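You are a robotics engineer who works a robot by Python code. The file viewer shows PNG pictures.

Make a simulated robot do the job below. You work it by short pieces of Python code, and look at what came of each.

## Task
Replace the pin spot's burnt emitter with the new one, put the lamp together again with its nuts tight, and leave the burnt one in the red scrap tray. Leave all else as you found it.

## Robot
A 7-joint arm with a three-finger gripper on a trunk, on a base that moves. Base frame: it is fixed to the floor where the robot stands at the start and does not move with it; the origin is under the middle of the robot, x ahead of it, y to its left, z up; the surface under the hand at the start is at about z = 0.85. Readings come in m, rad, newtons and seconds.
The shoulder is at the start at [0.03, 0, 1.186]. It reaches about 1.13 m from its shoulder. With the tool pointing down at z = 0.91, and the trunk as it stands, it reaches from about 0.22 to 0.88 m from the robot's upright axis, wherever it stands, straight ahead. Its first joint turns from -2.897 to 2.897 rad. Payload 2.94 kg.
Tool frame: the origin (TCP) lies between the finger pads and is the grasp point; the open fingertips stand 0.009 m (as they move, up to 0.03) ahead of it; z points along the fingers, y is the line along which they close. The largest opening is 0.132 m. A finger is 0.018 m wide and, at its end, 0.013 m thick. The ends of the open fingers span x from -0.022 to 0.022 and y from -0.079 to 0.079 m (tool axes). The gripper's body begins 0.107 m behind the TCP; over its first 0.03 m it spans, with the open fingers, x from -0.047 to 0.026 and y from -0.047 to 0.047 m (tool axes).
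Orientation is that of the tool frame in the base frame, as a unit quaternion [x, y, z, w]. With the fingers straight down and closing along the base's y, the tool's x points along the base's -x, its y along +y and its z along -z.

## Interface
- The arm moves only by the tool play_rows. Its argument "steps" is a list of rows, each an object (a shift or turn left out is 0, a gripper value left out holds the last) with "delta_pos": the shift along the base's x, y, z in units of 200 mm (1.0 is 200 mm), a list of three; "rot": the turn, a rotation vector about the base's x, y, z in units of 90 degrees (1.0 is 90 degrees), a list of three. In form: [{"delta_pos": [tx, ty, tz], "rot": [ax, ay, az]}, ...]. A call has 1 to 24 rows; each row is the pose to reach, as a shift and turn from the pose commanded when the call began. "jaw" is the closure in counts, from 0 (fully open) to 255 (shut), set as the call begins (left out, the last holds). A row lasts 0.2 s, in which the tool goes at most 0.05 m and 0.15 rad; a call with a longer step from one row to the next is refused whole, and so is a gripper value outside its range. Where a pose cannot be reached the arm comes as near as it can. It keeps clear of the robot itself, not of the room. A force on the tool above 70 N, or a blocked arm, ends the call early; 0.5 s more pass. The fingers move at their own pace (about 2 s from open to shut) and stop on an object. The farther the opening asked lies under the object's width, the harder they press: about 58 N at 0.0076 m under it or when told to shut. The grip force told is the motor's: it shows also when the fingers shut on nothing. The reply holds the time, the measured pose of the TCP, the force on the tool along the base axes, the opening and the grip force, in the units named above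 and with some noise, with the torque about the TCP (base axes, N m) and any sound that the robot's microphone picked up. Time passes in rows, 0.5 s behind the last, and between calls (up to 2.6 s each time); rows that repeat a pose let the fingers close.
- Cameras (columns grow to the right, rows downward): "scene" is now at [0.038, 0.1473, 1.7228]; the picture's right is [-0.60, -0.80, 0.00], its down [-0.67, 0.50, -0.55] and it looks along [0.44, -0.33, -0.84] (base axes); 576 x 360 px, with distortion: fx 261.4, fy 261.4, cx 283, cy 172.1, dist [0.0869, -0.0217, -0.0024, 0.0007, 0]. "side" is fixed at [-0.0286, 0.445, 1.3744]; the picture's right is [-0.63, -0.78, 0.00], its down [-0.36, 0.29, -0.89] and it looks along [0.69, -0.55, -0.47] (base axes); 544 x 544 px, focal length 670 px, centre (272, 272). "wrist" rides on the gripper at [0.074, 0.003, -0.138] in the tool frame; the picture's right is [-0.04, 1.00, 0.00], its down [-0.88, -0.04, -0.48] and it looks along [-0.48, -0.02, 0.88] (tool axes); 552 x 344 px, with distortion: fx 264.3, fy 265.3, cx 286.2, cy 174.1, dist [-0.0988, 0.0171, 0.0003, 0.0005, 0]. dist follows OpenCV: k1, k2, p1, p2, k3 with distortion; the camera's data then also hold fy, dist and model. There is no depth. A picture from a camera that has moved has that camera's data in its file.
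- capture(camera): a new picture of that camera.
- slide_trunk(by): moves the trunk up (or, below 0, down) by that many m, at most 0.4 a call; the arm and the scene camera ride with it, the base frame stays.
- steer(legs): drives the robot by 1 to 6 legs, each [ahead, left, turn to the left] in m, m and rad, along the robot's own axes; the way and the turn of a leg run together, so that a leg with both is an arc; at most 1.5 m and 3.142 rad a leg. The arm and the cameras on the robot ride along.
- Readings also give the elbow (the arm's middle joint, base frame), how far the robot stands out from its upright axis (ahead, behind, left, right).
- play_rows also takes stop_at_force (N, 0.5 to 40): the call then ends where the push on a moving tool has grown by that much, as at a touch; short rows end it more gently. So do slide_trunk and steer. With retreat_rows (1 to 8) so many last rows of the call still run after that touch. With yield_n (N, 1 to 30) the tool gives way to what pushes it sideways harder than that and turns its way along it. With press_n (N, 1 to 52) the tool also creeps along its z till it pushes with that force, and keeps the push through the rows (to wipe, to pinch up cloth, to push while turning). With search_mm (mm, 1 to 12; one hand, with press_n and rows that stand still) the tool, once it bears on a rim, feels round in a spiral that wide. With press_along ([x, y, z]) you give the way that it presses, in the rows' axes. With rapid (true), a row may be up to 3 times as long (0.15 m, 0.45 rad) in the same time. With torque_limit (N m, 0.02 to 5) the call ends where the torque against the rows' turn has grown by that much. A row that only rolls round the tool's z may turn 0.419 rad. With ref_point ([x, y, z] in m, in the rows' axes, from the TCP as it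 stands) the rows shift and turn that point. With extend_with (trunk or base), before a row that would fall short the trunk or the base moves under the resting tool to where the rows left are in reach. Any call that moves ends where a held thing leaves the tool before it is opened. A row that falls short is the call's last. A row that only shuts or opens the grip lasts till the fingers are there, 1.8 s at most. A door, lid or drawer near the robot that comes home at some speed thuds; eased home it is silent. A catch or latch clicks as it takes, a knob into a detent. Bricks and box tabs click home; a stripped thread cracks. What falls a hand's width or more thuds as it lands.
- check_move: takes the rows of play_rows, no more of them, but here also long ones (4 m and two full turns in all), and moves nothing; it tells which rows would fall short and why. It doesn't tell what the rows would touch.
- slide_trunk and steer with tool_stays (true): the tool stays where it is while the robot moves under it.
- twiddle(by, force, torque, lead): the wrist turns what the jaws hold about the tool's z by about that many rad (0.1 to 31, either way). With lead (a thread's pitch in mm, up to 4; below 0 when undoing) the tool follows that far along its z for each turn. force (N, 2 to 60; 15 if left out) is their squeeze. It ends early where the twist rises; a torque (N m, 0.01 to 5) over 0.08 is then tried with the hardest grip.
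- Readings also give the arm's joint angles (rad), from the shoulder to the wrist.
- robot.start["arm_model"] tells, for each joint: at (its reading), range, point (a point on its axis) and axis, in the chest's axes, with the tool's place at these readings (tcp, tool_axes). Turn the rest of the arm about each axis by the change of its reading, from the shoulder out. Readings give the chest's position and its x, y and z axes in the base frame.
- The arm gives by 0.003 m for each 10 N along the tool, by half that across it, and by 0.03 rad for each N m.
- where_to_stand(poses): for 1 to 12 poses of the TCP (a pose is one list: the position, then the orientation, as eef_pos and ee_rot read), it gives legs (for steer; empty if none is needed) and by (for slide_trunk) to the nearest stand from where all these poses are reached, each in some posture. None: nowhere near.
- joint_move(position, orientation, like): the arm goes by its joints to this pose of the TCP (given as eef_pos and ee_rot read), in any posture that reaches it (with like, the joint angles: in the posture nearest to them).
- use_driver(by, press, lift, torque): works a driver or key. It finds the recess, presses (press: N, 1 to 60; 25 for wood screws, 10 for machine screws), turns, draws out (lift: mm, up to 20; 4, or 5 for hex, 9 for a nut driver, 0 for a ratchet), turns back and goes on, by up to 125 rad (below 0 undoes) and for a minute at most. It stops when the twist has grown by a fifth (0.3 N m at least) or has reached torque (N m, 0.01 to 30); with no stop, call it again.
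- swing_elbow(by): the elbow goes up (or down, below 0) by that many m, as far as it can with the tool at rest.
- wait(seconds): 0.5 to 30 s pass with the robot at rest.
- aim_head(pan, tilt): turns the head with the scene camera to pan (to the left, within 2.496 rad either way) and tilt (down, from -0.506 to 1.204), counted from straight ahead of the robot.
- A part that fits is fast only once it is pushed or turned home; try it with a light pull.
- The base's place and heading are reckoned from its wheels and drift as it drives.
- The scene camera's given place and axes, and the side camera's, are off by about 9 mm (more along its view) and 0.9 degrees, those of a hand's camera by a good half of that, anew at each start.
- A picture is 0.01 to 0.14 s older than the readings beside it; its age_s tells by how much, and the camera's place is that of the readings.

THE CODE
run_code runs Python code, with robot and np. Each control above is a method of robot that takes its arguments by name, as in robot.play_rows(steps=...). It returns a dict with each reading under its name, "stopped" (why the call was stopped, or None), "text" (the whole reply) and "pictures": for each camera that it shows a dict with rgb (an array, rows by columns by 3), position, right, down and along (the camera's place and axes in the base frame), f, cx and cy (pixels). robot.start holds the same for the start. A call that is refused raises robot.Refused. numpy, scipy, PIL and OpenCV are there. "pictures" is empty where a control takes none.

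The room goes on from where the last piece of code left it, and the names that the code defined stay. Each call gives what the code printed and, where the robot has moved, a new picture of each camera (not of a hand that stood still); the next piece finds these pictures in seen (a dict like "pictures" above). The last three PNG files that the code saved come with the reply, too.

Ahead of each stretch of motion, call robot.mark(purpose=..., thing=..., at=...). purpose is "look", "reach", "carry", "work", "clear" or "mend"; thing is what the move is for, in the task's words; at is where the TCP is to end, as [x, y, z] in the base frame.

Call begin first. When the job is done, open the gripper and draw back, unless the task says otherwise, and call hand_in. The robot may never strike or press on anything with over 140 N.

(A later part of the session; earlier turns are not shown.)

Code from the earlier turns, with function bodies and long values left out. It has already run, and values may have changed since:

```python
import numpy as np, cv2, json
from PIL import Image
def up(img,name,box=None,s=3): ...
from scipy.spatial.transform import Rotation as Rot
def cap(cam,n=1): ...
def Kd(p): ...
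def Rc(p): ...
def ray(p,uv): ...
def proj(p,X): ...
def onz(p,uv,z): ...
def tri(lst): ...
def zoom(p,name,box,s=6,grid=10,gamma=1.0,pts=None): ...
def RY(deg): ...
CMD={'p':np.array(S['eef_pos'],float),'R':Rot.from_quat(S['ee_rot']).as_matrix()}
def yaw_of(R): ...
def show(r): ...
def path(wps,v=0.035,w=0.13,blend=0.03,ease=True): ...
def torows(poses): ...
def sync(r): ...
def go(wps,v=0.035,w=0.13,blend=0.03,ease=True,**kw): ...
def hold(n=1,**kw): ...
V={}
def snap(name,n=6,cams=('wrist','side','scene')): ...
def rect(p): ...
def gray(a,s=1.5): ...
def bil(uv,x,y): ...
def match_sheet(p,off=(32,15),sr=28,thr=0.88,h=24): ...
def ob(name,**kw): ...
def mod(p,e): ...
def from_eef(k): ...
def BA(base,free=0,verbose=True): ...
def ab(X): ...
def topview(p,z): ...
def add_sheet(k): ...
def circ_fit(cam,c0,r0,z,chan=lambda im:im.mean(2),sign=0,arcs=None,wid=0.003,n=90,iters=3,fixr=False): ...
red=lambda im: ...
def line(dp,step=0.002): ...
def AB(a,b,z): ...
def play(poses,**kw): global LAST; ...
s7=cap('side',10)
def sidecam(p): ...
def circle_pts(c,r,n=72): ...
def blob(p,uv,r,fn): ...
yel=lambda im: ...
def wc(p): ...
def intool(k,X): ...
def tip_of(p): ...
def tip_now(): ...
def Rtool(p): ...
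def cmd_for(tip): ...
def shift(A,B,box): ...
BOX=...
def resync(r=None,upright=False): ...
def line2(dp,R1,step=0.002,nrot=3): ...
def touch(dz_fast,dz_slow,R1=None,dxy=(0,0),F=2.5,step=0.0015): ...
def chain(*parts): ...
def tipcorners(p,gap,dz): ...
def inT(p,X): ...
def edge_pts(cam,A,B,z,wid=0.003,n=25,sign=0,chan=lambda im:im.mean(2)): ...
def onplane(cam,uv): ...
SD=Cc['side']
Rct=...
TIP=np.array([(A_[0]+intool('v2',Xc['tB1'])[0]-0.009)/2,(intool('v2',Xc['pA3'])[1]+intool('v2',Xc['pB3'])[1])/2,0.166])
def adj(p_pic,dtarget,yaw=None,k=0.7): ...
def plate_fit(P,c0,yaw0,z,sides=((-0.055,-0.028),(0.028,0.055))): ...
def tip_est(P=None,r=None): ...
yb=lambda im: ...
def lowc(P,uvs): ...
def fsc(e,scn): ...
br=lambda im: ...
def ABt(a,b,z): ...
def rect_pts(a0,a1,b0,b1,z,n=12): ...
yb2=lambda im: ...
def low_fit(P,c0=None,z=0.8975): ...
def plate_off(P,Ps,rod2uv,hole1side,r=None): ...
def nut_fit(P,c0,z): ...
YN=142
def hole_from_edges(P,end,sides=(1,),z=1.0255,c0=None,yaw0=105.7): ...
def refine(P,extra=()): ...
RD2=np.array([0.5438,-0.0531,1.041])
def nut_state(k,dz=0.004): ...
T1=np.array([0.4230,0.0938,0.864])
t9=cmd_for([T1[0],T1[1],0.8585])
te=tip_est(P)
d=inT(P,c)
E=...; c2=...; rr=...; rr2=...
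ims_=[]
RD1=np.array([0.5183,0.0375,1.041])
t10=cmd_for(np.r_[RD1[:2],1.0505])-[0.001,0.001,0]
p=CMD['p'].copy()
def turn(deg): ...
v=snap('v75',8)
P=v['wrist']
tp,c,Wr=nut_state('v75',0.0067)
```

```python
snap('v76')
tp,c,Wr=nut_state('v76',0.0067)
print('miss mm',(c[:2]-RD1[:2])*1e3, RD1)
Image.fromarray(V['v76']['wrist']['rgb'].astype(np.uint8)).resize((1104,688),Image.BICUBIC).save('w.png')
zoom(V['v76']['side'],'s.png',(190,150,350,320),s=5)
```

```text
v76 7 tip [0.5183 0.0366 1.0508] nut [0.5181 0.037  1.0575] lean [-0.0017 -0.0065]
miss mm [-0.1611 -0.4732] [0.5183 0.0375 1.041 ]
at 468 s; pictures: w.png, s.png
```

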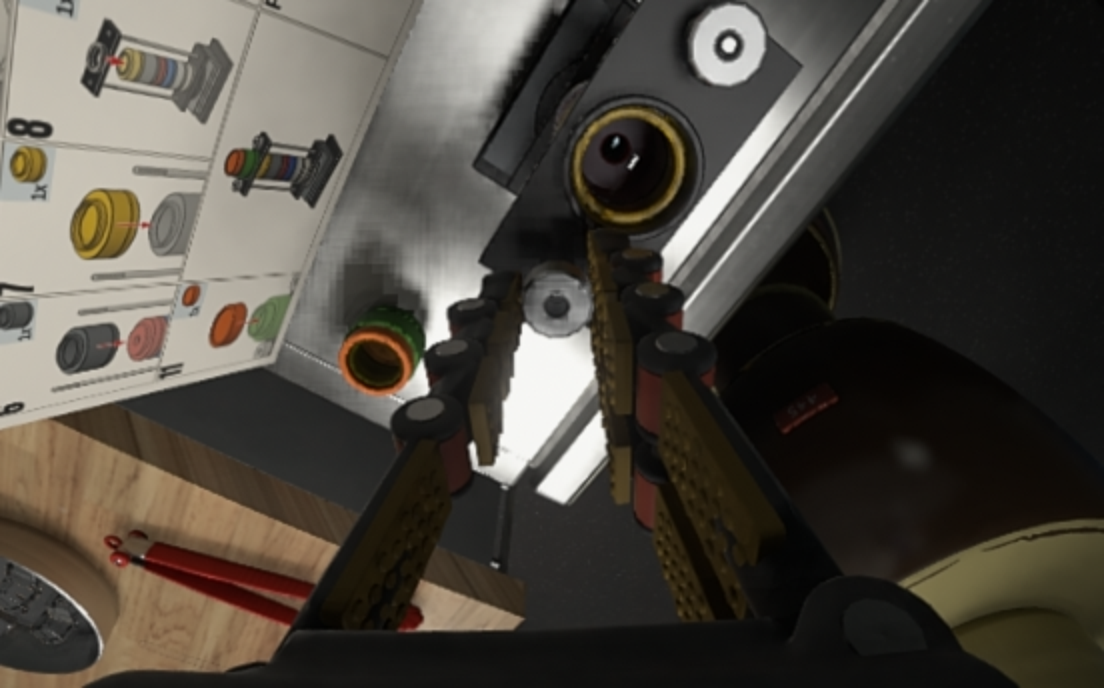

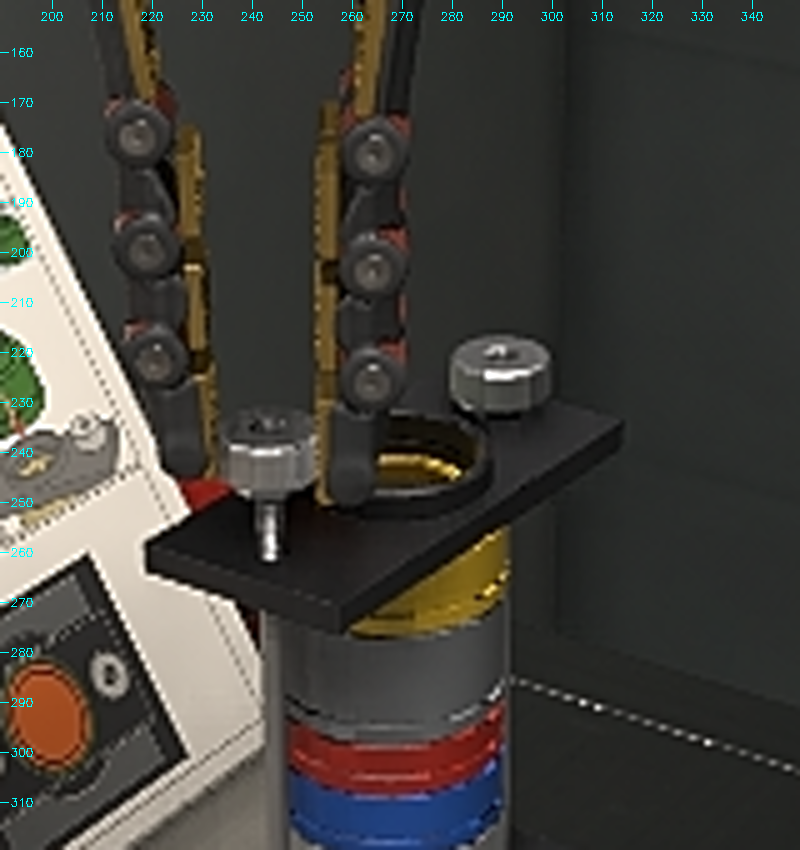

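```python
robot.mark(purpose='carry',thing='near nut',at=[0.5187,0.0392,1.0657])
ps=line([0.00015,0.0004,0],0.0005); ps+=[ps[-1]]*8; keepxy=ps[-1][0].copy()
r=play(ps,press_n=4); CMD['p'][:2]=keepxy[:2]
snap('v77')
tp,c,Wr=nut_state('v77',0.0067)
print('miss mm',(c[:2]-RD1[:2])*1e3)
zoom(V['v77']['wrist'],'w.png',(220,90,340,210),s=6)
zoom(V['v77']['side'],'s.png',(190,150,350,320),s=5)
```

```text
t 469.6 pos [0.518  0.0392 1.0659] err mm [-1.5 -1.2  1. ] yaw 142.2 tilt [-0.0026 -0.0076] F [-2.1, -1.4, 6.8] T [0.0, 0.05, -0.01] gap 0.0229 gf 32.0 stopped None
  | mean force: [-0.17, -0.29, 0.41]
  | joints allow a turn about the tool's z of: [5.411, -0.524]
v77 7 tip [0.5185 0.0369 1.0393] nut [0.5184 0.0372 1.046 ] lean [-0.002  -0.0078]
miss mm [ 0.1402 -0.2512]
at 470 s; pictures: scene, wrist, side, w.png, s.png
```

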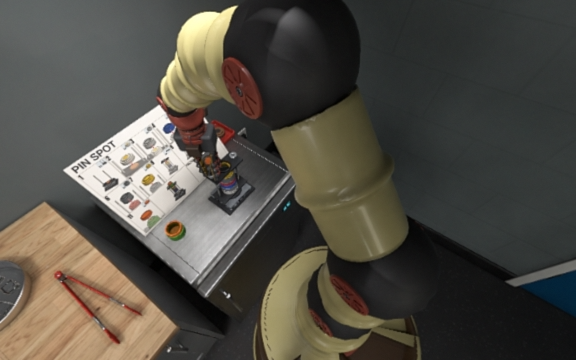

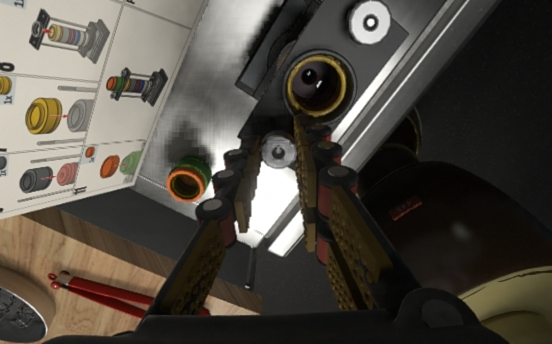

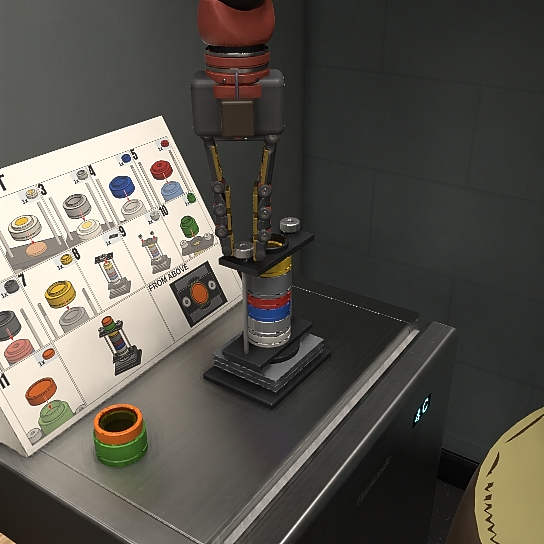

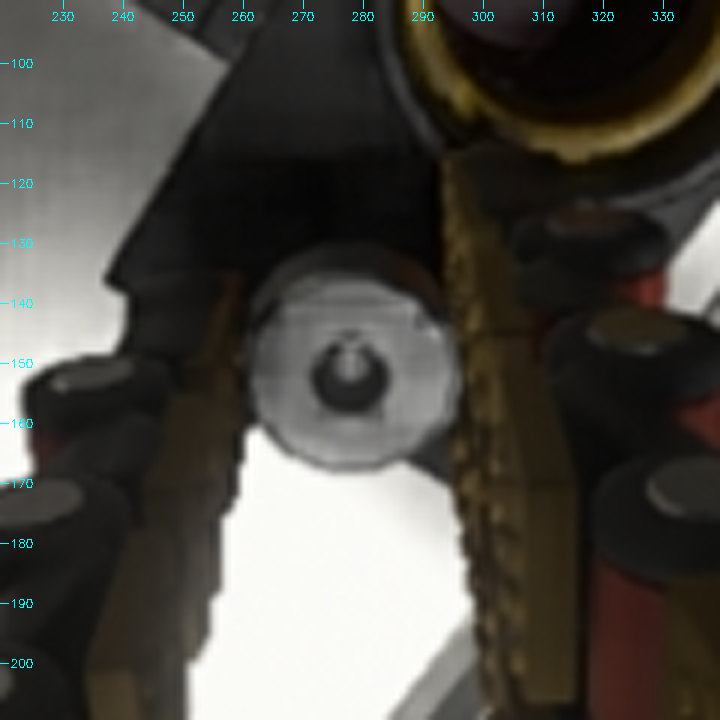

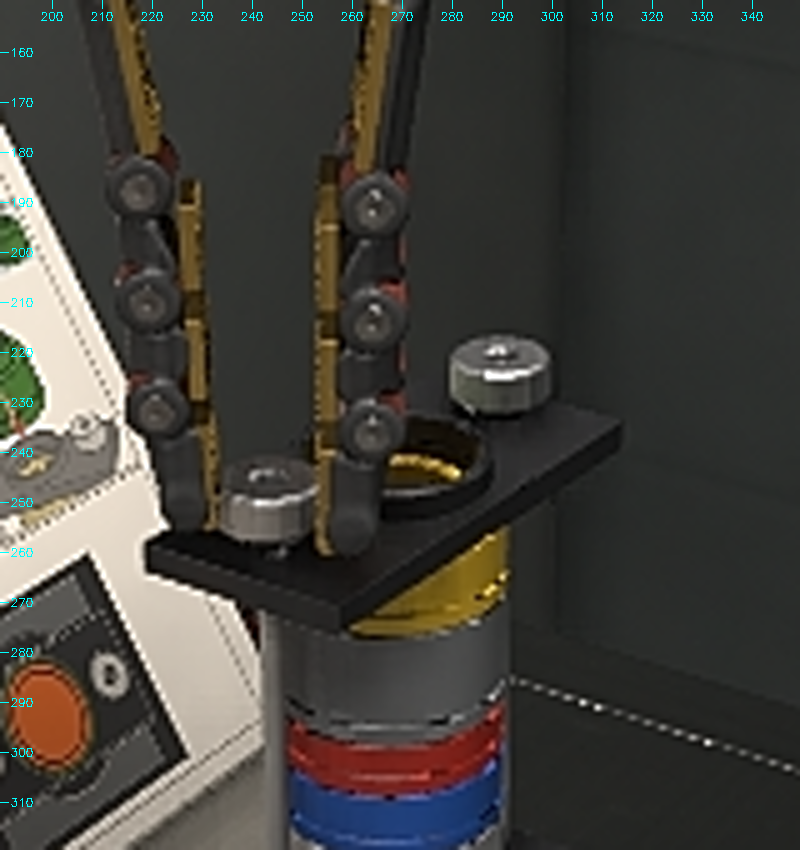

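```python
for k in [f'v{i}' for i in range(62,78)]:
    if k in V:
        r=V[k]['r']; print(k,r['time'],r['eef_pos'],r['ft_force'],r['finger_gap'],'yaw %.0f'%yaw_of(Rot.from_quat(r['ee_rot']).as_matrix()), 'tip',np.round(tip_of(V[k]['wrist']),4))
        for l in r['text'].split('\n'):
            if not l.startswith(('time','eef_pos','ee_rot','ft_force','wrist_torque','finger_gap','gripper_force','joint angles','elbow','trunk travel','robot x','stands out','chest','head pan')): print('     |',l)
```

```text
v62 363.8 [0.5313, -0.0066, 1.051] [0.4, -0.6, -0.9] 0.0557 yaw 106 tip [ 0.5305 -0.0077  1.0251]
     | joints allow a turn about the tool's z of: [4.887, -1.047]
     | stopped in row 18: the force on the tool changed by as much as was asked; the commanded pose now lies on the row's line, as far along as the tool got
v63 367.8 [0.4077, 0.1791, 0.9109] [-0.3, 0.1, 0.4] 0.0664 yaw 105 tip [0.4077 0.1782 0.8855]
     | joints allow a turn about the tool's z of: [4.363, -1.571]
v64 369.1 [0.4086, 0.1808, 0.8871] [-0.3, 0.5, 0.1] 0.0333 yaw 105 tip [0.4076 0.1785 0.8598]
     | joints allow a turn about the tool's z of: [4.363, -1.571]
v65 370.7 [0.4083, 0.1809, 0.8874] [0.1, -0.4, 0.1] 0.0232 yaw 105 tip [0.4077 0.1791 0.8597]
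     | mean force: [0.14, 0.03, -0.02]
     | joints allow a turn about the tool's z of: [4.363, -1.571]
v66 374.2 [0.5435, -0.0511, 1.0823] [0.3, 0.0, 0.5] 0.0232 yaw 142 tip [ 0.5428 -0.0518  1.055 ]
     | joints allow a turn about the tool's z of: [5.585, -0.349]
v67 375.7 [0.545, -0.0522, 1.078] [-0.3, 0.7, 0.7] 0.0232 yaw 142 tip [ 0.5443 -0.053   1.0516]
     | joints allow a turn about the tool's z of: [5.585, -0.349]
     | stopped in row 5: the force on the tool changed by as much as was asked; the commanded pose now lies on the row's line, as far along as the tool got
v68 378.0 [0.5444, -0.0516, 1.0778] [-0.1, 1.1, 0.6] 0.0232 yaw 142 tip [ 0.5445 -0.0533  1.0502]
     | mean force: [-0.22, 0.94, 2.15]
     | joints allow a turn about the tool's z of: [5.585, -0.349]
v69 380.3 [0.5439, -0.0513, 1.069] [-1.1, 0.1, 3.1] 0.0232 yaw 142 tip [ 0.5437 -0.0539  1.042 ]
     | mean force: [-0.23, -0.46, 2.28]
     | joints allow a turn about the tool's z of: [5.585, -0.349]
v70 438.8 [0.5456, -0.0517, 1.0665] [0.5, 0.0, 0.3] 0.0348 yaw -35 tip [ 0.5449 -0.0525  1.0394]
     | mean force: [-0.14, -0.15, -0.16]
     | fingers rolled: 18.797
     | strokes: 7
v71 455.3 [0.5422, -0.0509, 1.0666] [-1.1, -0.3, -0.3] 0.0348 yaw -88 tip [ 0.543  -0.0533  1.0404]
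     | mean force: [0.37, -0.29, -0.38]
     | fingers rolled: 3.002
     | strokes: 3
v72 459.3 [0.4252, 0.0962, 0.914] [0.7, 0.5, 0.5] 0.0348 yaw 15 tip [0.4251 0.0948 0.8866]
     | joints allow a turn about the tool's z of: [2.967, -2.967]
v73 460.8 [0.4219, 0.0945, 0.8852] [-0.2, 0.1, 0.2] 0.0348 yaw 15 tip [0.4216 0.0933 0.858 ]
     | joints allow a turn about the tool's z of: [2.967, -2.967]
v74 462.6 [0.4234, 0.0941, 0.8848] [0.8, -0.6, -0.3] 0.0229 yaw 15 tip [0.4232 0.0936 0.8569]
     | mean force: [0.01, -0.1, -0.02]
     | joints allow a turn about the tool's z of: [2.967, -2.967]
v75 467.5 [0.5187, 0.0388, 1.0779] [-0.5, -0.2, -0.5] 0.0229 yaw 142 tip [0.5181 0.0365 1.0507]
     | joints allow a turn about the tool's z of: [5.411, -0.524]
v76 467.5 [0.5187, 0.0388, 1.0779] [-0.5, -0.2, -0.5] 0.0229 yaw 142 tip [0.5181 0.0365 1.0507]
     | joints allow a turn about the tool's z of: [5.411, -0.524]
v77 469.6 [0.518, 0.0392, 1.0659] [-2.1, -1.4, 6.8] 0.0229 yaw 142 tip [0.5184 0.0374 1.0396]
     | mean force: [-0.17, -0.29, 0.41]
     | joints allow a turn about the tool's z of: [5.411, -0.524]
at 470 s; pictures: none, as the robot has not moved
```

```python
robot.mark(purpose='work',thing='near nut',at=[0.5185,0.0392,1.0655])
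r=play(line([0,0,0.0009],0.001))
r=robot.twiddle(by=18.8,force=15,torque=0.07,lead=0.2); LAST=r; resync(); show(r)
snap('v78')
Wr,n,e=refine(V['v78']['wrist']); print(n,e,'tip',Wr['position']+Rc(Wr).T@Rct@TIP, tip_of(V['v78']['wrist']))
print('base shift',shift(s7,V['v78']['side'],BOX['base']), BOX)
zoom(V['v78']['wrist'],'w.png',(220,90,340,210),s=6)
zoom(V['v78']['side'],'s.png',(190,150,350,320),s=5)
```

```text
t 470.0 pos [0.5181 0.0392 1.0659] err mm [-2.  -1.7  0.1] yaw 142.2 tilt [-0.0019 -0.0057] F [-1.0, 1.2, 3.7] T [0.03, 0.0, 0.01] gap 0.0229 gf 32.1 stopped None
  | joints allow a turn about the tool's z of: [5.411, -0.524]
t 533.7 pos [0.5183 0.0397 1.0664] err mm [-1.5 -1.2  1. ] yaw -55.7 tilt [-0.0099 -0.0016] F [0.3, -0.2, 0.1] T [0.0, -0.01, 0.02] gap 0.035 gf 0.0 stopped None
  | mean force: [0.73, -0.03, -0.36]
  | fingers rolled: 18.797
  | strokes: 8
11 [ 0.3012  0.6313  0.6957  0.2278 -1.3101 -1.367 ] tip [0.5178 0.0375 1.0389] [0.5168 0.038  1.0392]
base shift (array([-0.4175,  0.0653]), 0.21) {'base': (255, 375, 290, 412), 'baseR': (305, 325, 336, 362), 'baseL': (200, 365, 225, 390), 'stack': (252, 285, 294, 345), 'plateFR': (303, 228, 320, 245), 'nut2': (283, 213, 304, 232), 'plateFL': (245, 268, 262, 280)}
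at 534 s; pictures: scene, wrist, side, w.png, s.png
```

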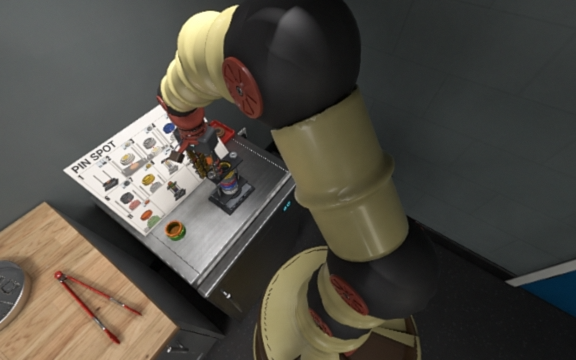

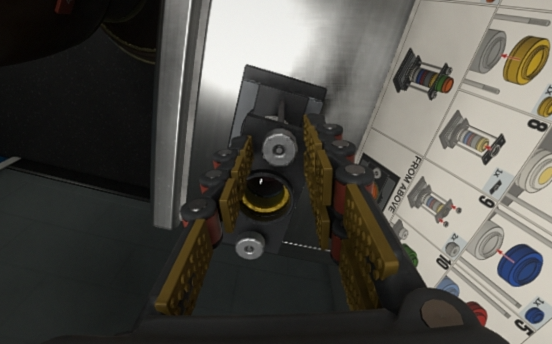

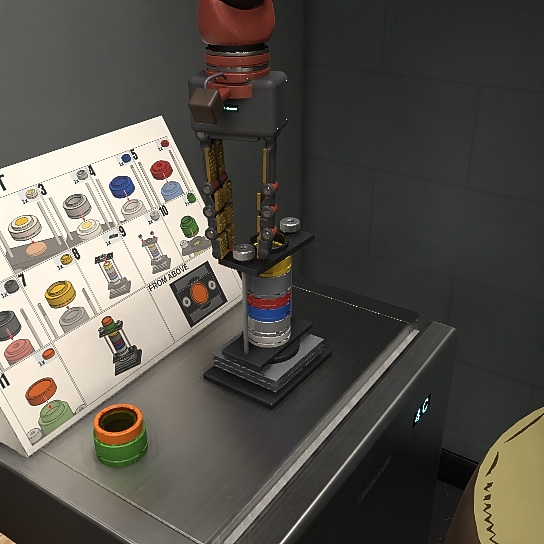

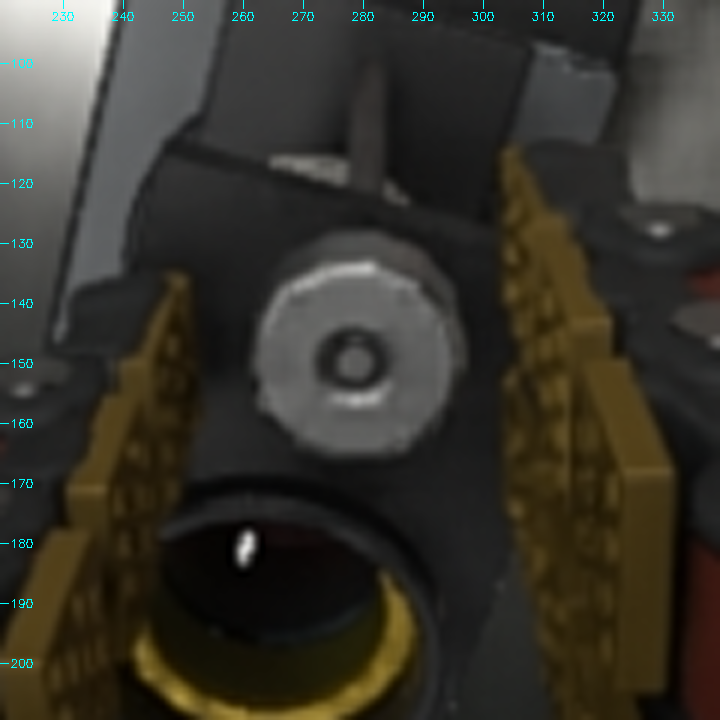

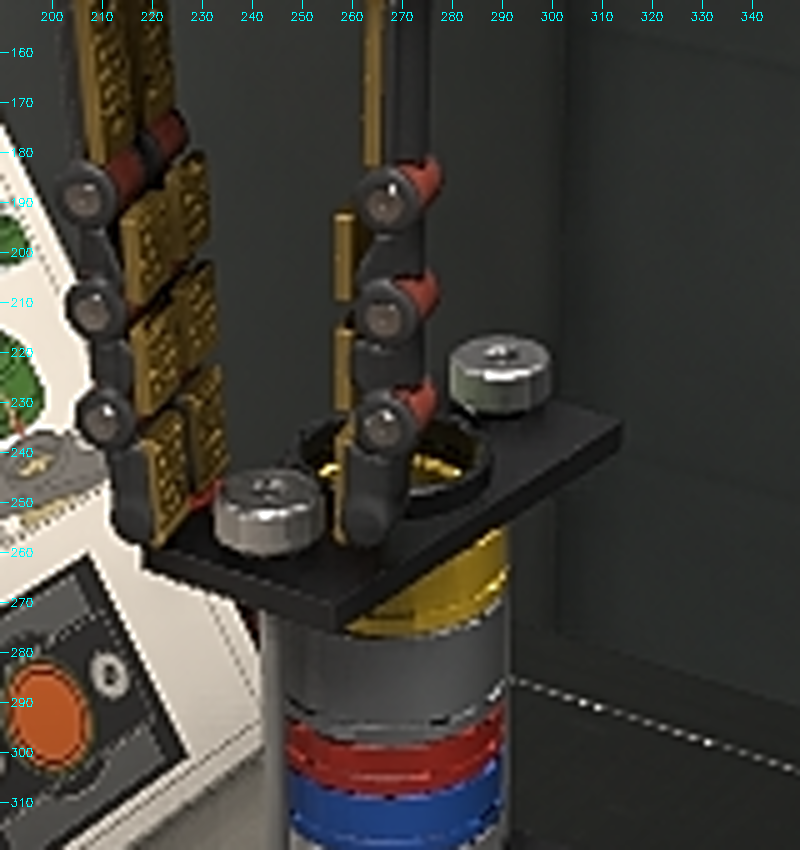

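```python
S=cap('side',12)
BOX['nut1']=(235,243,255,262)
for k in ['nut1','nut2','base','baseR','baseL','stack','plateFR','plateFL']: print(k,shift(s7,S,BOX[k]))
print(proj(SD,[*RD1[:2],1.0413]),proj(SD,[*RD1[:2],1.0423]))
a=zoom(s7,None,(225,205,310,275),s=7);b=zoom(S,None,(225,205,310,275),s=7)
Image.fromarray(np.hstack([a,b])).save('s.png')
```

```text
nut1 (array([-0.0203, -0.3359]), 0.58)
nut2 (array([-0.3756, -0.3394]), 0.21)
base (array([-0.416 ,  0.0654]), 0.21)
baseR (array([-0.2323,  0.0276]), 0.1)
baseL (array([-0.4308,  0.0577]), 0.12)
stack (array([0.3008, 0.2949]), 1.14)
plateFR (array([-0.2369, -0.2336]), 0.17)
plateFL (array([-0.7391,  0.0365]), 0.69)
[[243.2547 247.9605]] [[243.2337 247.1631]]
at 534 s; pictures: s.png
```

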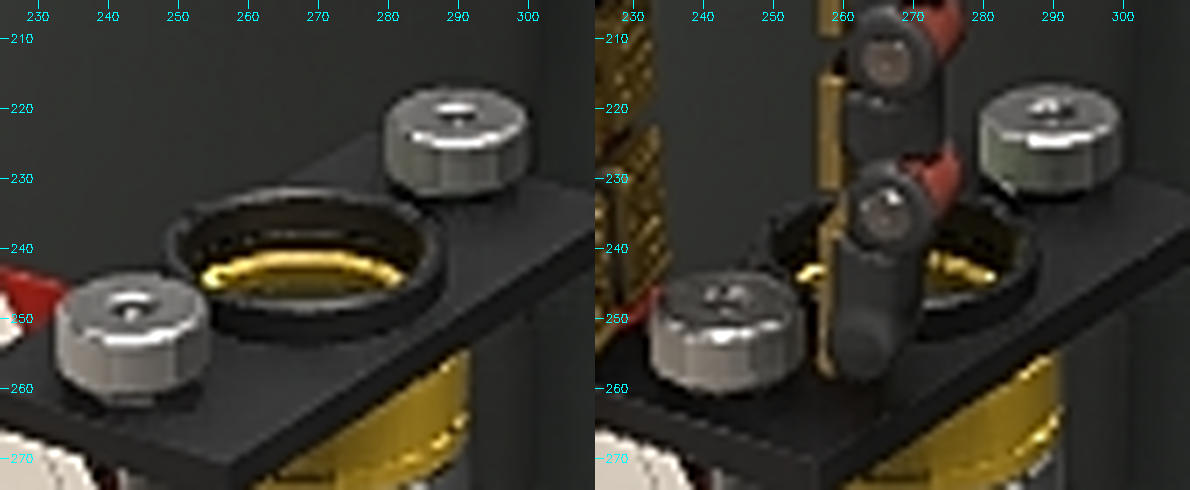

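```python
robot.mark(purpose='work',thing='near nut',at=[0.5183,0.0397,1.0660])
r=robot.twiddle(by=12,force=15,torque=0.3,lead=0.3); LAST=r; resync(); show(r)
snap('v79')
Wr,n,e=refine(V['v79']['wrist']); print(n,e,'tip',Wr['position']+Rc(Wr).T@Rct@TIP, tip_of(V['v79']['wrist']))
S=V['v79']['side']
for k in ['nut1','nut2','base','baseR','baseL','plateFR','plateFL']: print(k,shift(s7,S,BOX[k]))
zoom(V['v79']['wrist'],'w.png',(220,90,340,210),s=6)
a=zoom(s7,None,(215,205,320,285),s=6);b=zoom(S,None,(215,205,320,285),s=6)
Image.fromarray(np.hstack([a,b])).save('s.png')
```

```text
t 587.5 pos [0.5197 0.0394 1.0666] err mm [-1.5 -1.2  1. ] yaw -13.0 tilt [-0.0199 -0.0159] F [0.2, -0.1, 0.2] T [-0.03, -0.03, -0.01] gap 0.035 gf 0.1 stopped the twist at the wrist rose to the torque asked for
  | mean force: [-0.49, -0.47, 0.32]
  | fingers rolled: 8.011
  | strokes: 8
  | stopped: the twist at the wrist rose to the torque asked for
15 [-0.7676  1.3025  0.429  -0.8385 -0.3599 -0.2934] tip [0.5196 0.0374 1.039 ] [0.5186 0.0384 1.0388]
nut1 (array([0.4629, 0.6797]), 0.71)
nut2 (array([-0.2429, -0.348 ]), 0.22)
base (array([-0.3924,  0.1057]), 0.21)
baseR (array([-0.2198,  0.0218]), 0.09)
baseL (array([-0.3561,  0.0754]), 0.11)
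plateFR (array([-0.5248, -0.3007]), 0.15)
plateFL (array([-0.2827,  0.7138]), 0.49)
at 588 s; pictures: scene, wrist, side, w.png, s.png
```

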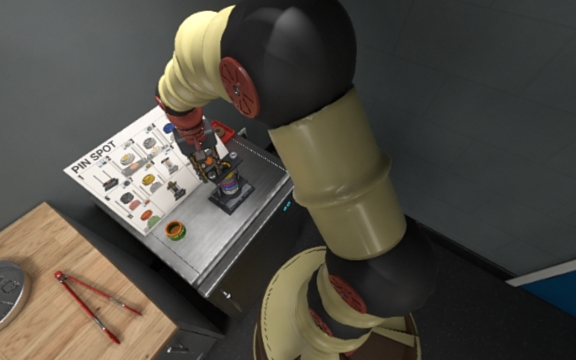

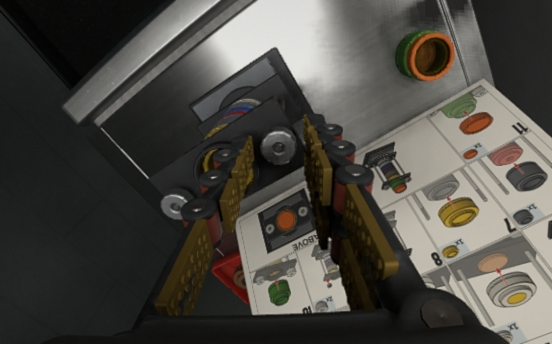

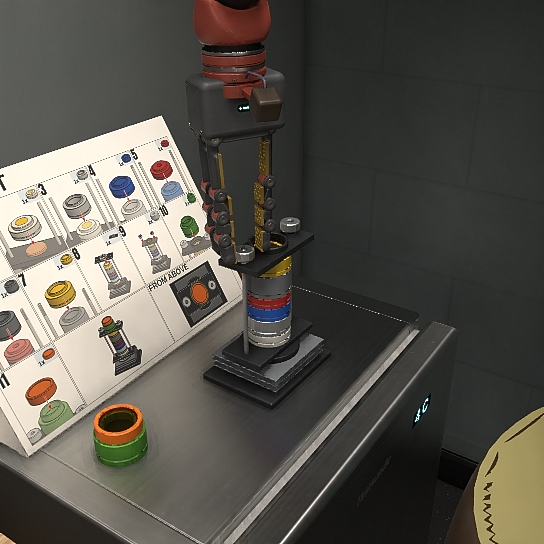

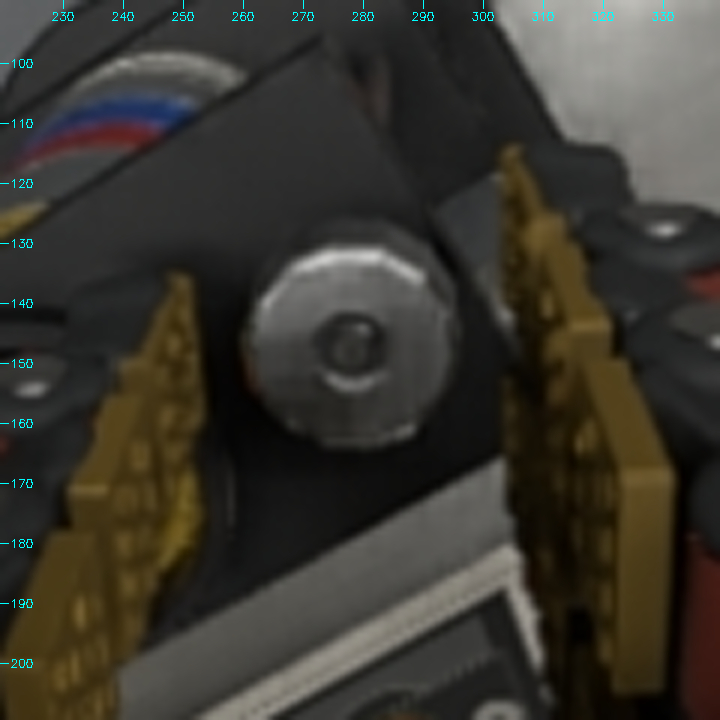

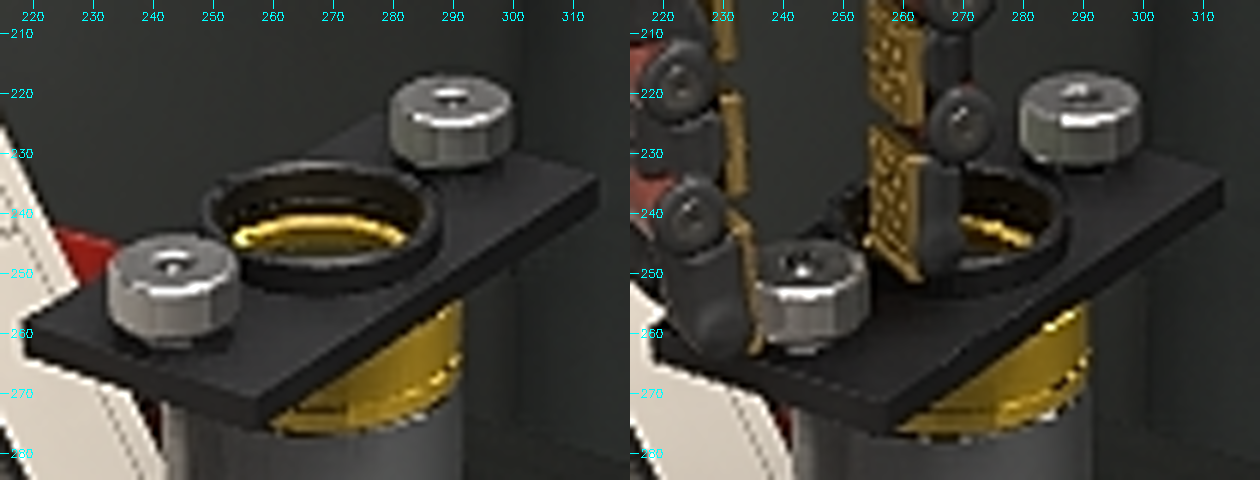

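```python
robot.mark(purpose='reach',thing='far nut',at=[0.5440,-0.0514,1.0660])
p=CMD['p'].copy(); d=np.array([0.0237,-0.0909,0])
Rn=RY(10)
r=go([(p+[0,0,0.020],None),(p+d+[0,0,0.020],Rn),(p+d+[0,0,0.005],Rn)],v=0.025,blend=0.008)
snap('v80')
P=V['v80']['wrist']; Wr,n,e=refine(P); tp=Wr['position']+Rc(Wr).T@Rct@TIP
c,rr,e_,_=circ_fit(Wr,np.array([*RD2[:2],1.0417]),0.0042,1.0417,sign=+1,wid=0.002)
print(n,e,'tip',tp,tip_of(P),'nut',c,rr,e_,'lean',(Rc(Wr).T@Rct)[:2,2])
print('nut_fit',nut_fit(Wr,np.array([*RD2[:2],1.0417]),1.0417))
zoom(P,'w.png',(220,90,340,210),s=6,pts=[tuple(proj(Wr,[*tp[:2],1.0417])[0]),tuple(proj(Wr,c)[0])])
zoom(V['v80']['side'],'s.png',(200,160,350,300),s=5)
```

```text
t 589.4 pos [ 0.5413 -0.0525  1.0713] err mm [-3.6 -2.2  0.7] yaw 10.3 tilt [0.0034 0.0063] F [0.0, -0.1, -0.5] T [0.01, -0.05, 0.01] gap 0.035 gf 0.0 stopped None
  | joints allow a turn about the tool's z of: [3.142, -2.618]
15 [ 0.2532  0.5317  0.6376 -1.267   0.8214 -1.5466] tip [ 0.5435 -0.0528  1.0446] [ 0.543  -0.0531  1.045 ] nut [ 0.5436 -0.0527  1.0417] 0.004103513690874324 7.895889502688817e-05 lean [0.0031 0.0051]
nut_fit (array([ 0.5398, -0.0544,  1.0417]), np.float64(0.005441882226918966), array([ 0.5411, -0.0545,  1.0412]), np.float64(0.012818102544710585), array([[273.4876, 135.5502],
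       [273.419 , 135.94  ],
       [273.4312, 136.3176],
       [273.3061, 136.6859],
       [273.155 , 137.0374],
       [273.0866, 137.393 ],
       [273.0972, 137.772 ],
       [273.0773, 138.1569],
       [273.1257, 138.5882],
       [274.4801, 139.7191],
       [274.2098, 140.1496],
       [273.7328, 140.4392],
       [273.3281, 140.7518],
       [272.9064, 141.0317],
       [272.3253, 141.1259],
       [271.7558, 141.1686],
       [270.7155, 140.4829],
       [270.3974, 140.6653],
       [270.6876, 142.0172],
       [270.2559, 142.1918],
       [269.8459, 142.4342],
       [269.4644, 142.8472],
       [269.0118, 143.1383],
       [268.5235, 143.4007],
       [267.9927, 143.4299],
       [267.4604, 143.4247],
       [266.9292, 143.3851],
       [266.4014, 143.3111],
       [265.8795, 143.2032],
       [265.3985, 142.9663],
       [264.8633, 142.8877],
       [264.3738, 142.6814],
       [265.0193, 140.6112],
       [264.6986, 140.4222],
       [261.8926, 143.223 ],
       [261.4498, 142.7486],
       [261.2014, 142.1125],
       [261.2625, 141.2841],
       [261.4147, 140.4946],
       [261.836 , 139.6455],
       [261.6833, 139.2047],
       [261.4675, 138.8023],
       [261.2816, 138.3868],
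       [261.1265, 137.9604],
       [261.0031, 137.5249],
       [260.9119, 137.0826],
       [260.7442, 136.6417],
       [260.7185, 136.1848],
       [260.617 , 135.7192],
       [260.5505, 135.241 ],
       [260.6289, 134.7752],
       [260.6354, 134.2862],
       [260.5759, 133.7552],
       [260.663 , 133.2518],
       [260.5934, 132.6486],
       [260.5796, 132.0233],
       [259.8059, 130.815 ],
       [260.2129, 130.3122],
       [260.6576, 129.8379],
       [262.6504, 130.9801],
       [262.9066, 130.498 ],
       [263.1475, 129.9374],
       [263.5064, 129.4748],
       [263.3622, 127.9743],
       [263.9806, 127.7169],
       [264.6178, 127.5016],
       [265.2705, 127.3296],
       [266.4206, 129.718 ],
       [266.8824, 129.4475],
       [267.3749, 129.1017],
       [267.9394, 128.0469],
       [268.5817, 127.7773],
       [269.2475, 127.6595],
       [269.9631, 127.4866],
       [270.6442, 127.5703],
       [271.2832, 127.7999],
       [271.9037, 128.0712],
       [272.5027, 128.3826],
       [272.8893, 128.994 ],
       [273.624 , 129.1191],
       [274.1408, 129.5402],
       [274.6249, 129.9937],
       [271.8403, 133.0033],
       [272.2528, 133.1689],
       [272.9421, 133.2105],
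       [273.4505, 133.4249],
       [273.7498, 133.7743],
       [276.726 , 133.2534],
       [276.927 , 133.8604],
       [277.0825, 134.4778],
       [288.0594, 133.9306],
       [288.1663, 135.2802],
       [287.3012, 136.6175],
       [287.7556, 137.9436],
       [287.7823, 139.2799],
       [287.6016, 140.6013],
       [287.2193, 141.8809],
       [282.9271, 141.7774],
       [282.5805, 142.7898],
       [284.316 , 144.8828],
       [284.6208, 146.5148],
       [283.9887, 147.6865],
       [281.4943, 147.4107],
       [280.9428, 148.5362],
       [280.0785, 149.4179],
       [280.0456, 151.3287],
       [278.9086, 152.0661],
       [277.6175, 152.5591],
       [275.759 , 151.9115],
       [274.5541, 152.2834],
       [273.7843, 153.8661],
       [272.3521, 153.7262],
       [270.9866, 153.5841],
       [269.651 , 153.2559],
       [268.4071, 153.5179],
       [267.0905, 155.0463],
       [265.7182, 154.8513],
       [264.642 , 153.0527],
       [262.9981, 154.3932],
       [262.1002, 152.7525],
       [261.3836, 151.174 ],
       [260.7384, 149.8467],
       [259.2271, 150.2013],
       [258.781 , 148.8041],
       [257.8602, 148.191 ],
       [254.3461, 150.2761],
       [253.3087, 149.3752],
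       [252.6551, 148.1583],
       [252.2799, 146.8067],
       [252.39  , 145.2577],
       [252.471 , 143.8688],
       [252.3933, 142.6567],
       [252.2207, 141.541 ],
       [251.932 , 140.49  ],
       [251.7231, 139.4285],
       [249.6581, 138.6018],
       [249.2601, 137.4269],
       [250.4818, 136.2262],
       [247.0734, 134.8434],
       [247.1648, 133.4903],
       [250.0795, 132.7116],
       [250.2322, 131.5308],
       [249.9476, 130.1701],
       [250.2938, 128.9704],
       [250.0321, 127.4332],
       [250.6857, 126.2875],
       [251.7044, 125.3792],
       [253.7462, 125.3272],
       [253.3219, 123.3007],
       [254.9883, 123.1141],
       [255.7599, 122.0523],
       [258.1901, 123.2024],
       [257.4807, 119.8683],
       [258.2464, 118.3506],
       [261.2224, 121.5443],
       [262.3659, 121.2696],
       [263.4933, 120.9694],
       [264.4768, 119.8861],
       [265.7058, 119.7334],
       [266.9496, 119.7735],
       [268.2579, 117.4907],
       [269.6482, 117.7127],
       [270.8534, 118.8881],
       [272.6173, 117.3687],
       [274.0538, 117.6739],
       [273.8816, 121.7965],
       [275.5009, 121.2066],
       [276.7226, 121.6063],
       [278.2434, 121.6503],
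       [279.5891, 122.0814],
       [280.9976, 122.5418],
       [280.5937, 124.7392],
       [281.6792, 125.4456],
       [282.4473, 126.4232],
       [284.7632, 126.5108],
       [282.2699, 129.234 ],
       [282.7552, 130.2298],
       [283.1645, 131.2521],
       [284.1347, 132.1313],
       [286.3397, 132.8695]]))
at 589 s; pictures: scene, wrist, side, w.png, s.png
```

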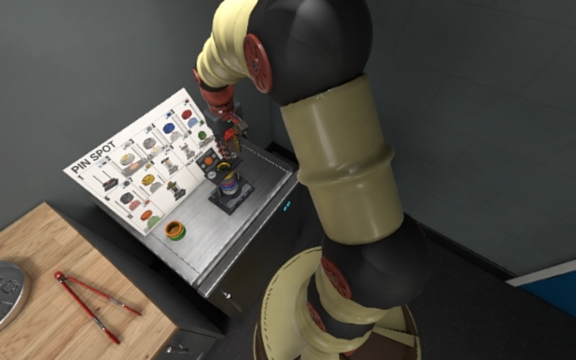

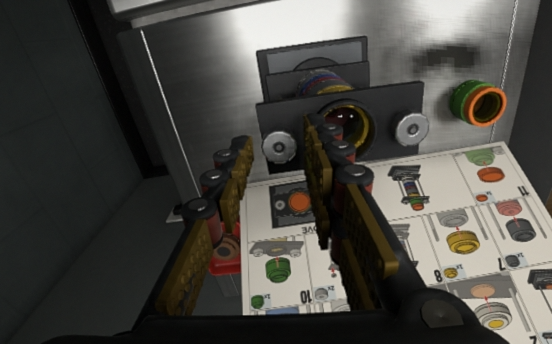

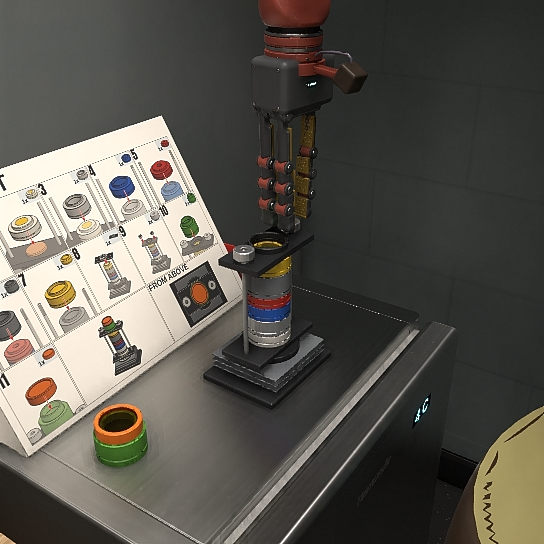

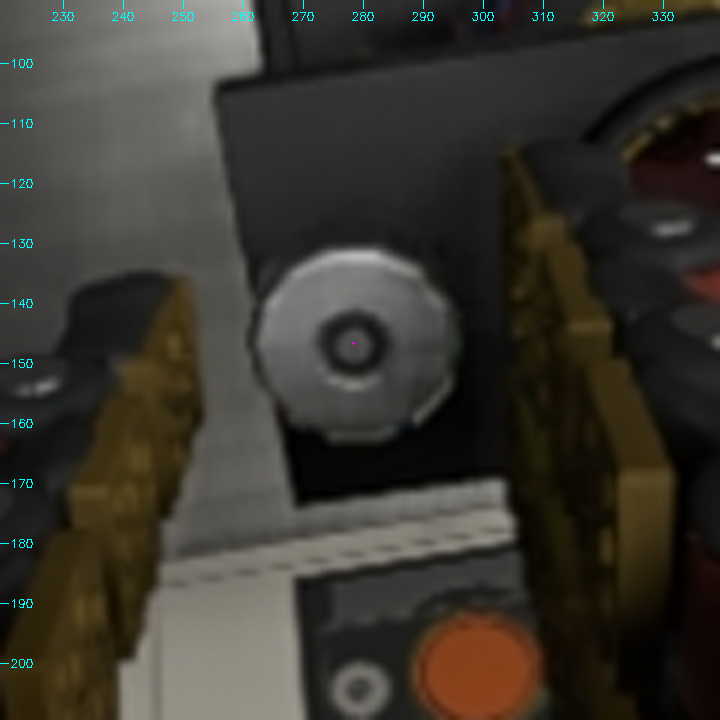

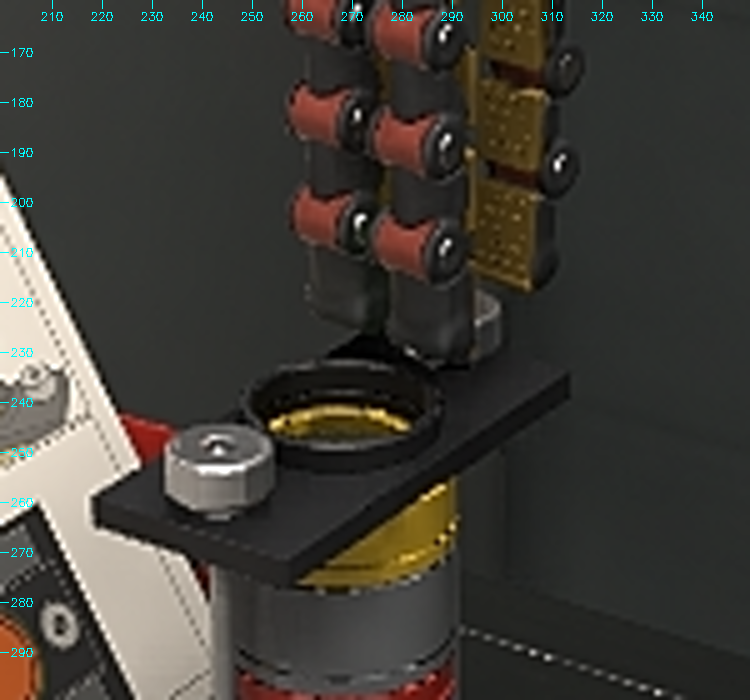

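```python
S0=V['v80']['side']
for k in ['nut1','base','plateFR','plateFL']: print(k,shift(s7,S0,BOX[k]))
r=play(line([0.0001,0.0001,-0.0058],0.003))
P=cap('wrist',4); Wr,n,e=refine(P); tp=Wr['position']+Rc(Wr).T@Rct@TIP
c,rr,e_,_=circ_fit(Wr,np.array([*RD2[:2],1.0417]),0.0042,1.0417,sign=+1,wid=0.002)
print('tip',tp,'nut',c)
if np.linalg.norm(tp[:2]-c[:2])<0.0016 and tp[2]>1.0374 and np.linalg.norm(r['ft_force'])<2.5:
    robot.mark(purpose='work',thing='far nut',at=list(map(float,r['eef_pos'])))
    r=robot.twiddle(by=8,force=15,torque=0.3,lead=0.3); LAST=r; resync(); show(r)
snap('v81')
Wr,n,e=refine(V['v81']['wrist']); print(n,e,'tip',Wr['position']+Rc(Wr).T@Rct@TIP, tip_of(V['v81']['wrist']))
S=V['v81']['side']
for k in ['nut1','nut2','base','baseR','baseL','plateFR','plateFL']: print(k,shift(s7,S,BOX[k]))
zoom(V['v81']['wrist'],'w.png',(220,90,340,210),s=6)
a=zoom(s7,None,(215,205,320,285),s=6);b=zoom(S,None,(215,205,320,285),s=6)
Image.fromarray(np.hstack([a,b])).save('s.png')
```

```text
nut1 (array([-0.1641,  0.601 ]), 0.38)
base (array([-0.4519,  0.0831]), 0.24)
plateFR (array([-0.9484, -0.1378]), 0.5)
plateFL (array([-0.1577,  0.7008]), 0.35)
t 590.2 pos [ 0.5431 -0.0504  1.0661] err mm [-1.9 -0.2  1.3] yaw 10.2 tilt [0.0016 0.0042] F [0.0, 0.0, -0.2] T [-0.05, 0.01, 0.0] gap 0.035 gf 0.1 stopped None
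  | joints allow a turn about the tool's z of: [3.142, -2.618]
tip [ 0.5428 -0.0521  1.0385] nut [ 0.5435 -0.0526  1.0417]
t 614.8 pos [ 0.5445 -0.051   1.0667] err mm [-1.5 -1.2  1. ] yaw 33.0 tilt [-0.004  -0.0075] F [-0.3, 0.0, 1.2] T [0.01, 0.01, 0.02] gap 0.035 gf 0.1 stopped the twist at the wrist rose to the torque asked for
  | mean force: [0.34, -0.2, -0.57]
  | fingers rolled: 3.368
  | strokes: 4
  | stopped: the twist at the wrist rose to the torque asked for
9 [ 0.2335  0.659   0.1312 -0.3253  2.004   0.648 ] tip [ 0.5444 -0.0524  1.0384] [ 0.5438 -0.0526  1.0382]
nut1 (array([-0.2222,  0.6031]), 0.41)
nut2 (array([0.2878, 5.8045]), 1.23)
base (array([-0.3717,  0.0485]), 0.24)
baseR (array([-0.2222,  0.0925]), 0.12)
baseL (array([-0.3134, -0.0158]), 0.08)
plateFR (array([ 0.6137, -0.692 ]), 0.83)
plateFL (array([-0.104 ,  0.5913]), 0.39)
at 615 s; pictures: scene, wrist, side, w.png, s.png
```

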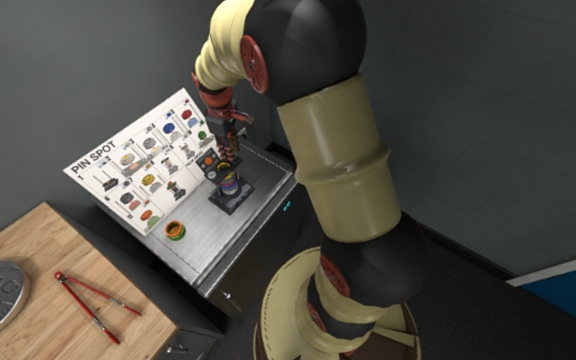

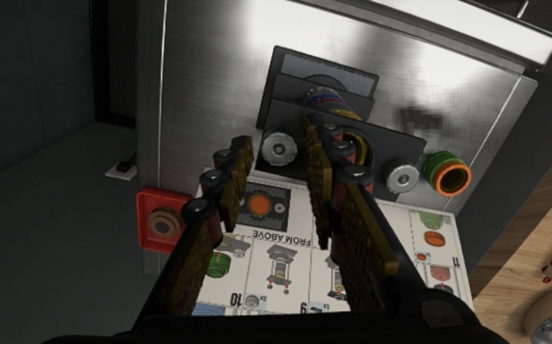

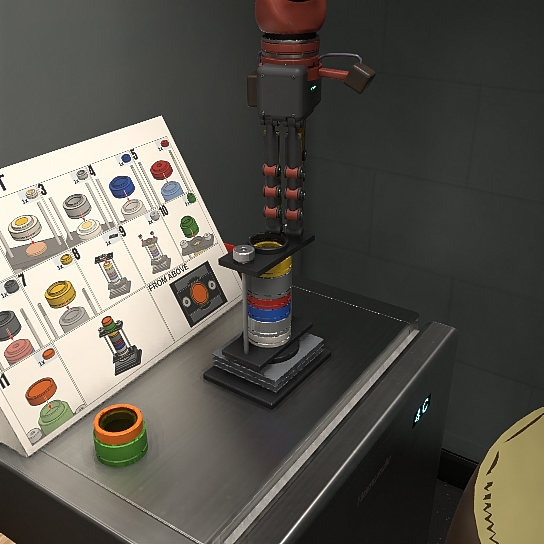

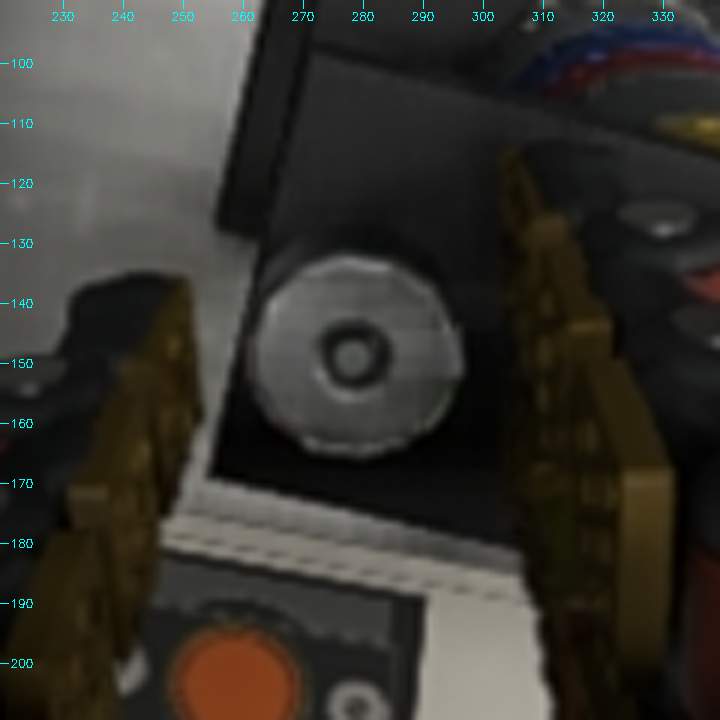

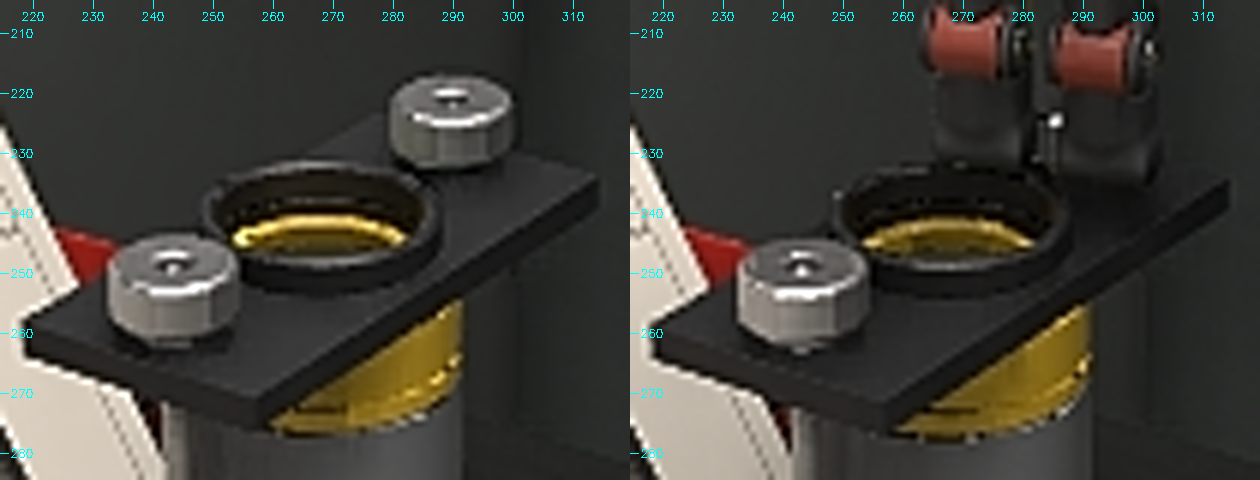

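```python
S=cap('side',24); Sfar=S
bx={'farcorner':(307,230,320,246),'nearcornerL':(214,252,230,268),'nearcornerF':(248,268,266,281),'edge_yellow':(268,252,290,272),'spigot':(258,244,284,256),'yellowbot':(262,271,286,281),'greybot':(252,290,290,302),'red':(252,298,290,312),'blue':(252,310,290,325),'silver':(250,330,292,350),'lowplate':(222,345,255,368),'base':BOX['base']}
for k,b in bx.items(): print(k,shift(s7,S,b),' before far tightened',shift(s7,V['v79']['side'],b),' before near',shift(s7,V['v78']['side'],b))
a=zoom(s7,None,(210,205,325,360),s=5,gamma=0.6);b=zoom(S,None,(210,205,325,360),s=5,gamma=0.6)
Image.fromarray(np.hstack([a,b])).save('s.png')
```

```text
farcorner (array([-0.1067, -0.2391]), 0.61)  before far tightened (array([-0.5724, -0.2915]), 0.12)  before near (array([-0.2679, -0.2395]), 0.14)
nearcornerL (array([-0.197,  0.627]), 0.07)  before far tightened (array([-0.4376,  1.0648]), 0.6)  before near (array([ 0.445 , -0.3766]), 0.83)
nearcornerF (array([0.0635, 0.5792]), 0.37)  before far tightened (array([-0.2427,  0.6668]), 0.5)  before near (array([-0.773 ,  0.0494]), 0.6)
edge_yellow (array([-0.8376,  0.5882]), 0.25)  before far tightened (array([-0.143 , -0.3745]), 0.36)  before near (array([ 0.3676, -1.0552]), 0.33)
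spigot (array([-0.8238,  0.6156]), 0.29)  before far tightened (array([-0.8538,  0.5597]), 0.71)  before near (array([-0.1086, -0.2233]), 1.03)
yellowbot (array([-0.7153,  0.6455]), 0.32)  before far tightened (array([0.1464, 0.2155]), 0.46)  before near (array([-0.4923,  0.1217]), 0.25)
greybot (array([-2.5238,  0.4339]), 0.78)  before far tightened (array([-0.5665,  0.8577]), 0.77)  before near (array([-0.2096, -0.1591]), 0.65)
red (array([-3.3905,  0.6277]), 0.83)  before far tightened (array([-0.5951,  0.61  ]), 0.77)  before near (array([-0.4924,  0.1365]), 0.65)
blue (array([-0.6545,  0.4525]), 0.56)  before far tightened (array([-0.6886,  0.3542]), 0.49)  before near (array([-0.3829,  0.2634]), 0.37)
silver (array([-0.7158,  0.9283]), 1.02)  before far tightened (array([-0.1762,  0.7921]), 1.02)  before near (array([-0.2041,  0.6513]), 1.03)
lowplate (array([-0.1089, -0.0347]), 0.33)  before far tightened (array([-0.1342, -0.0093]), 0.4)  before near (array([-0.0824,  0.0055]), 0.33)
base (array([-0.3752,  0.0485]), 0.24)  before far tightened (array([-0.3924,  0.1057]), 0.21)  before near (array([-0.4175,  0.0653]), 0.21)
at 615 s; pictures: s.png
```

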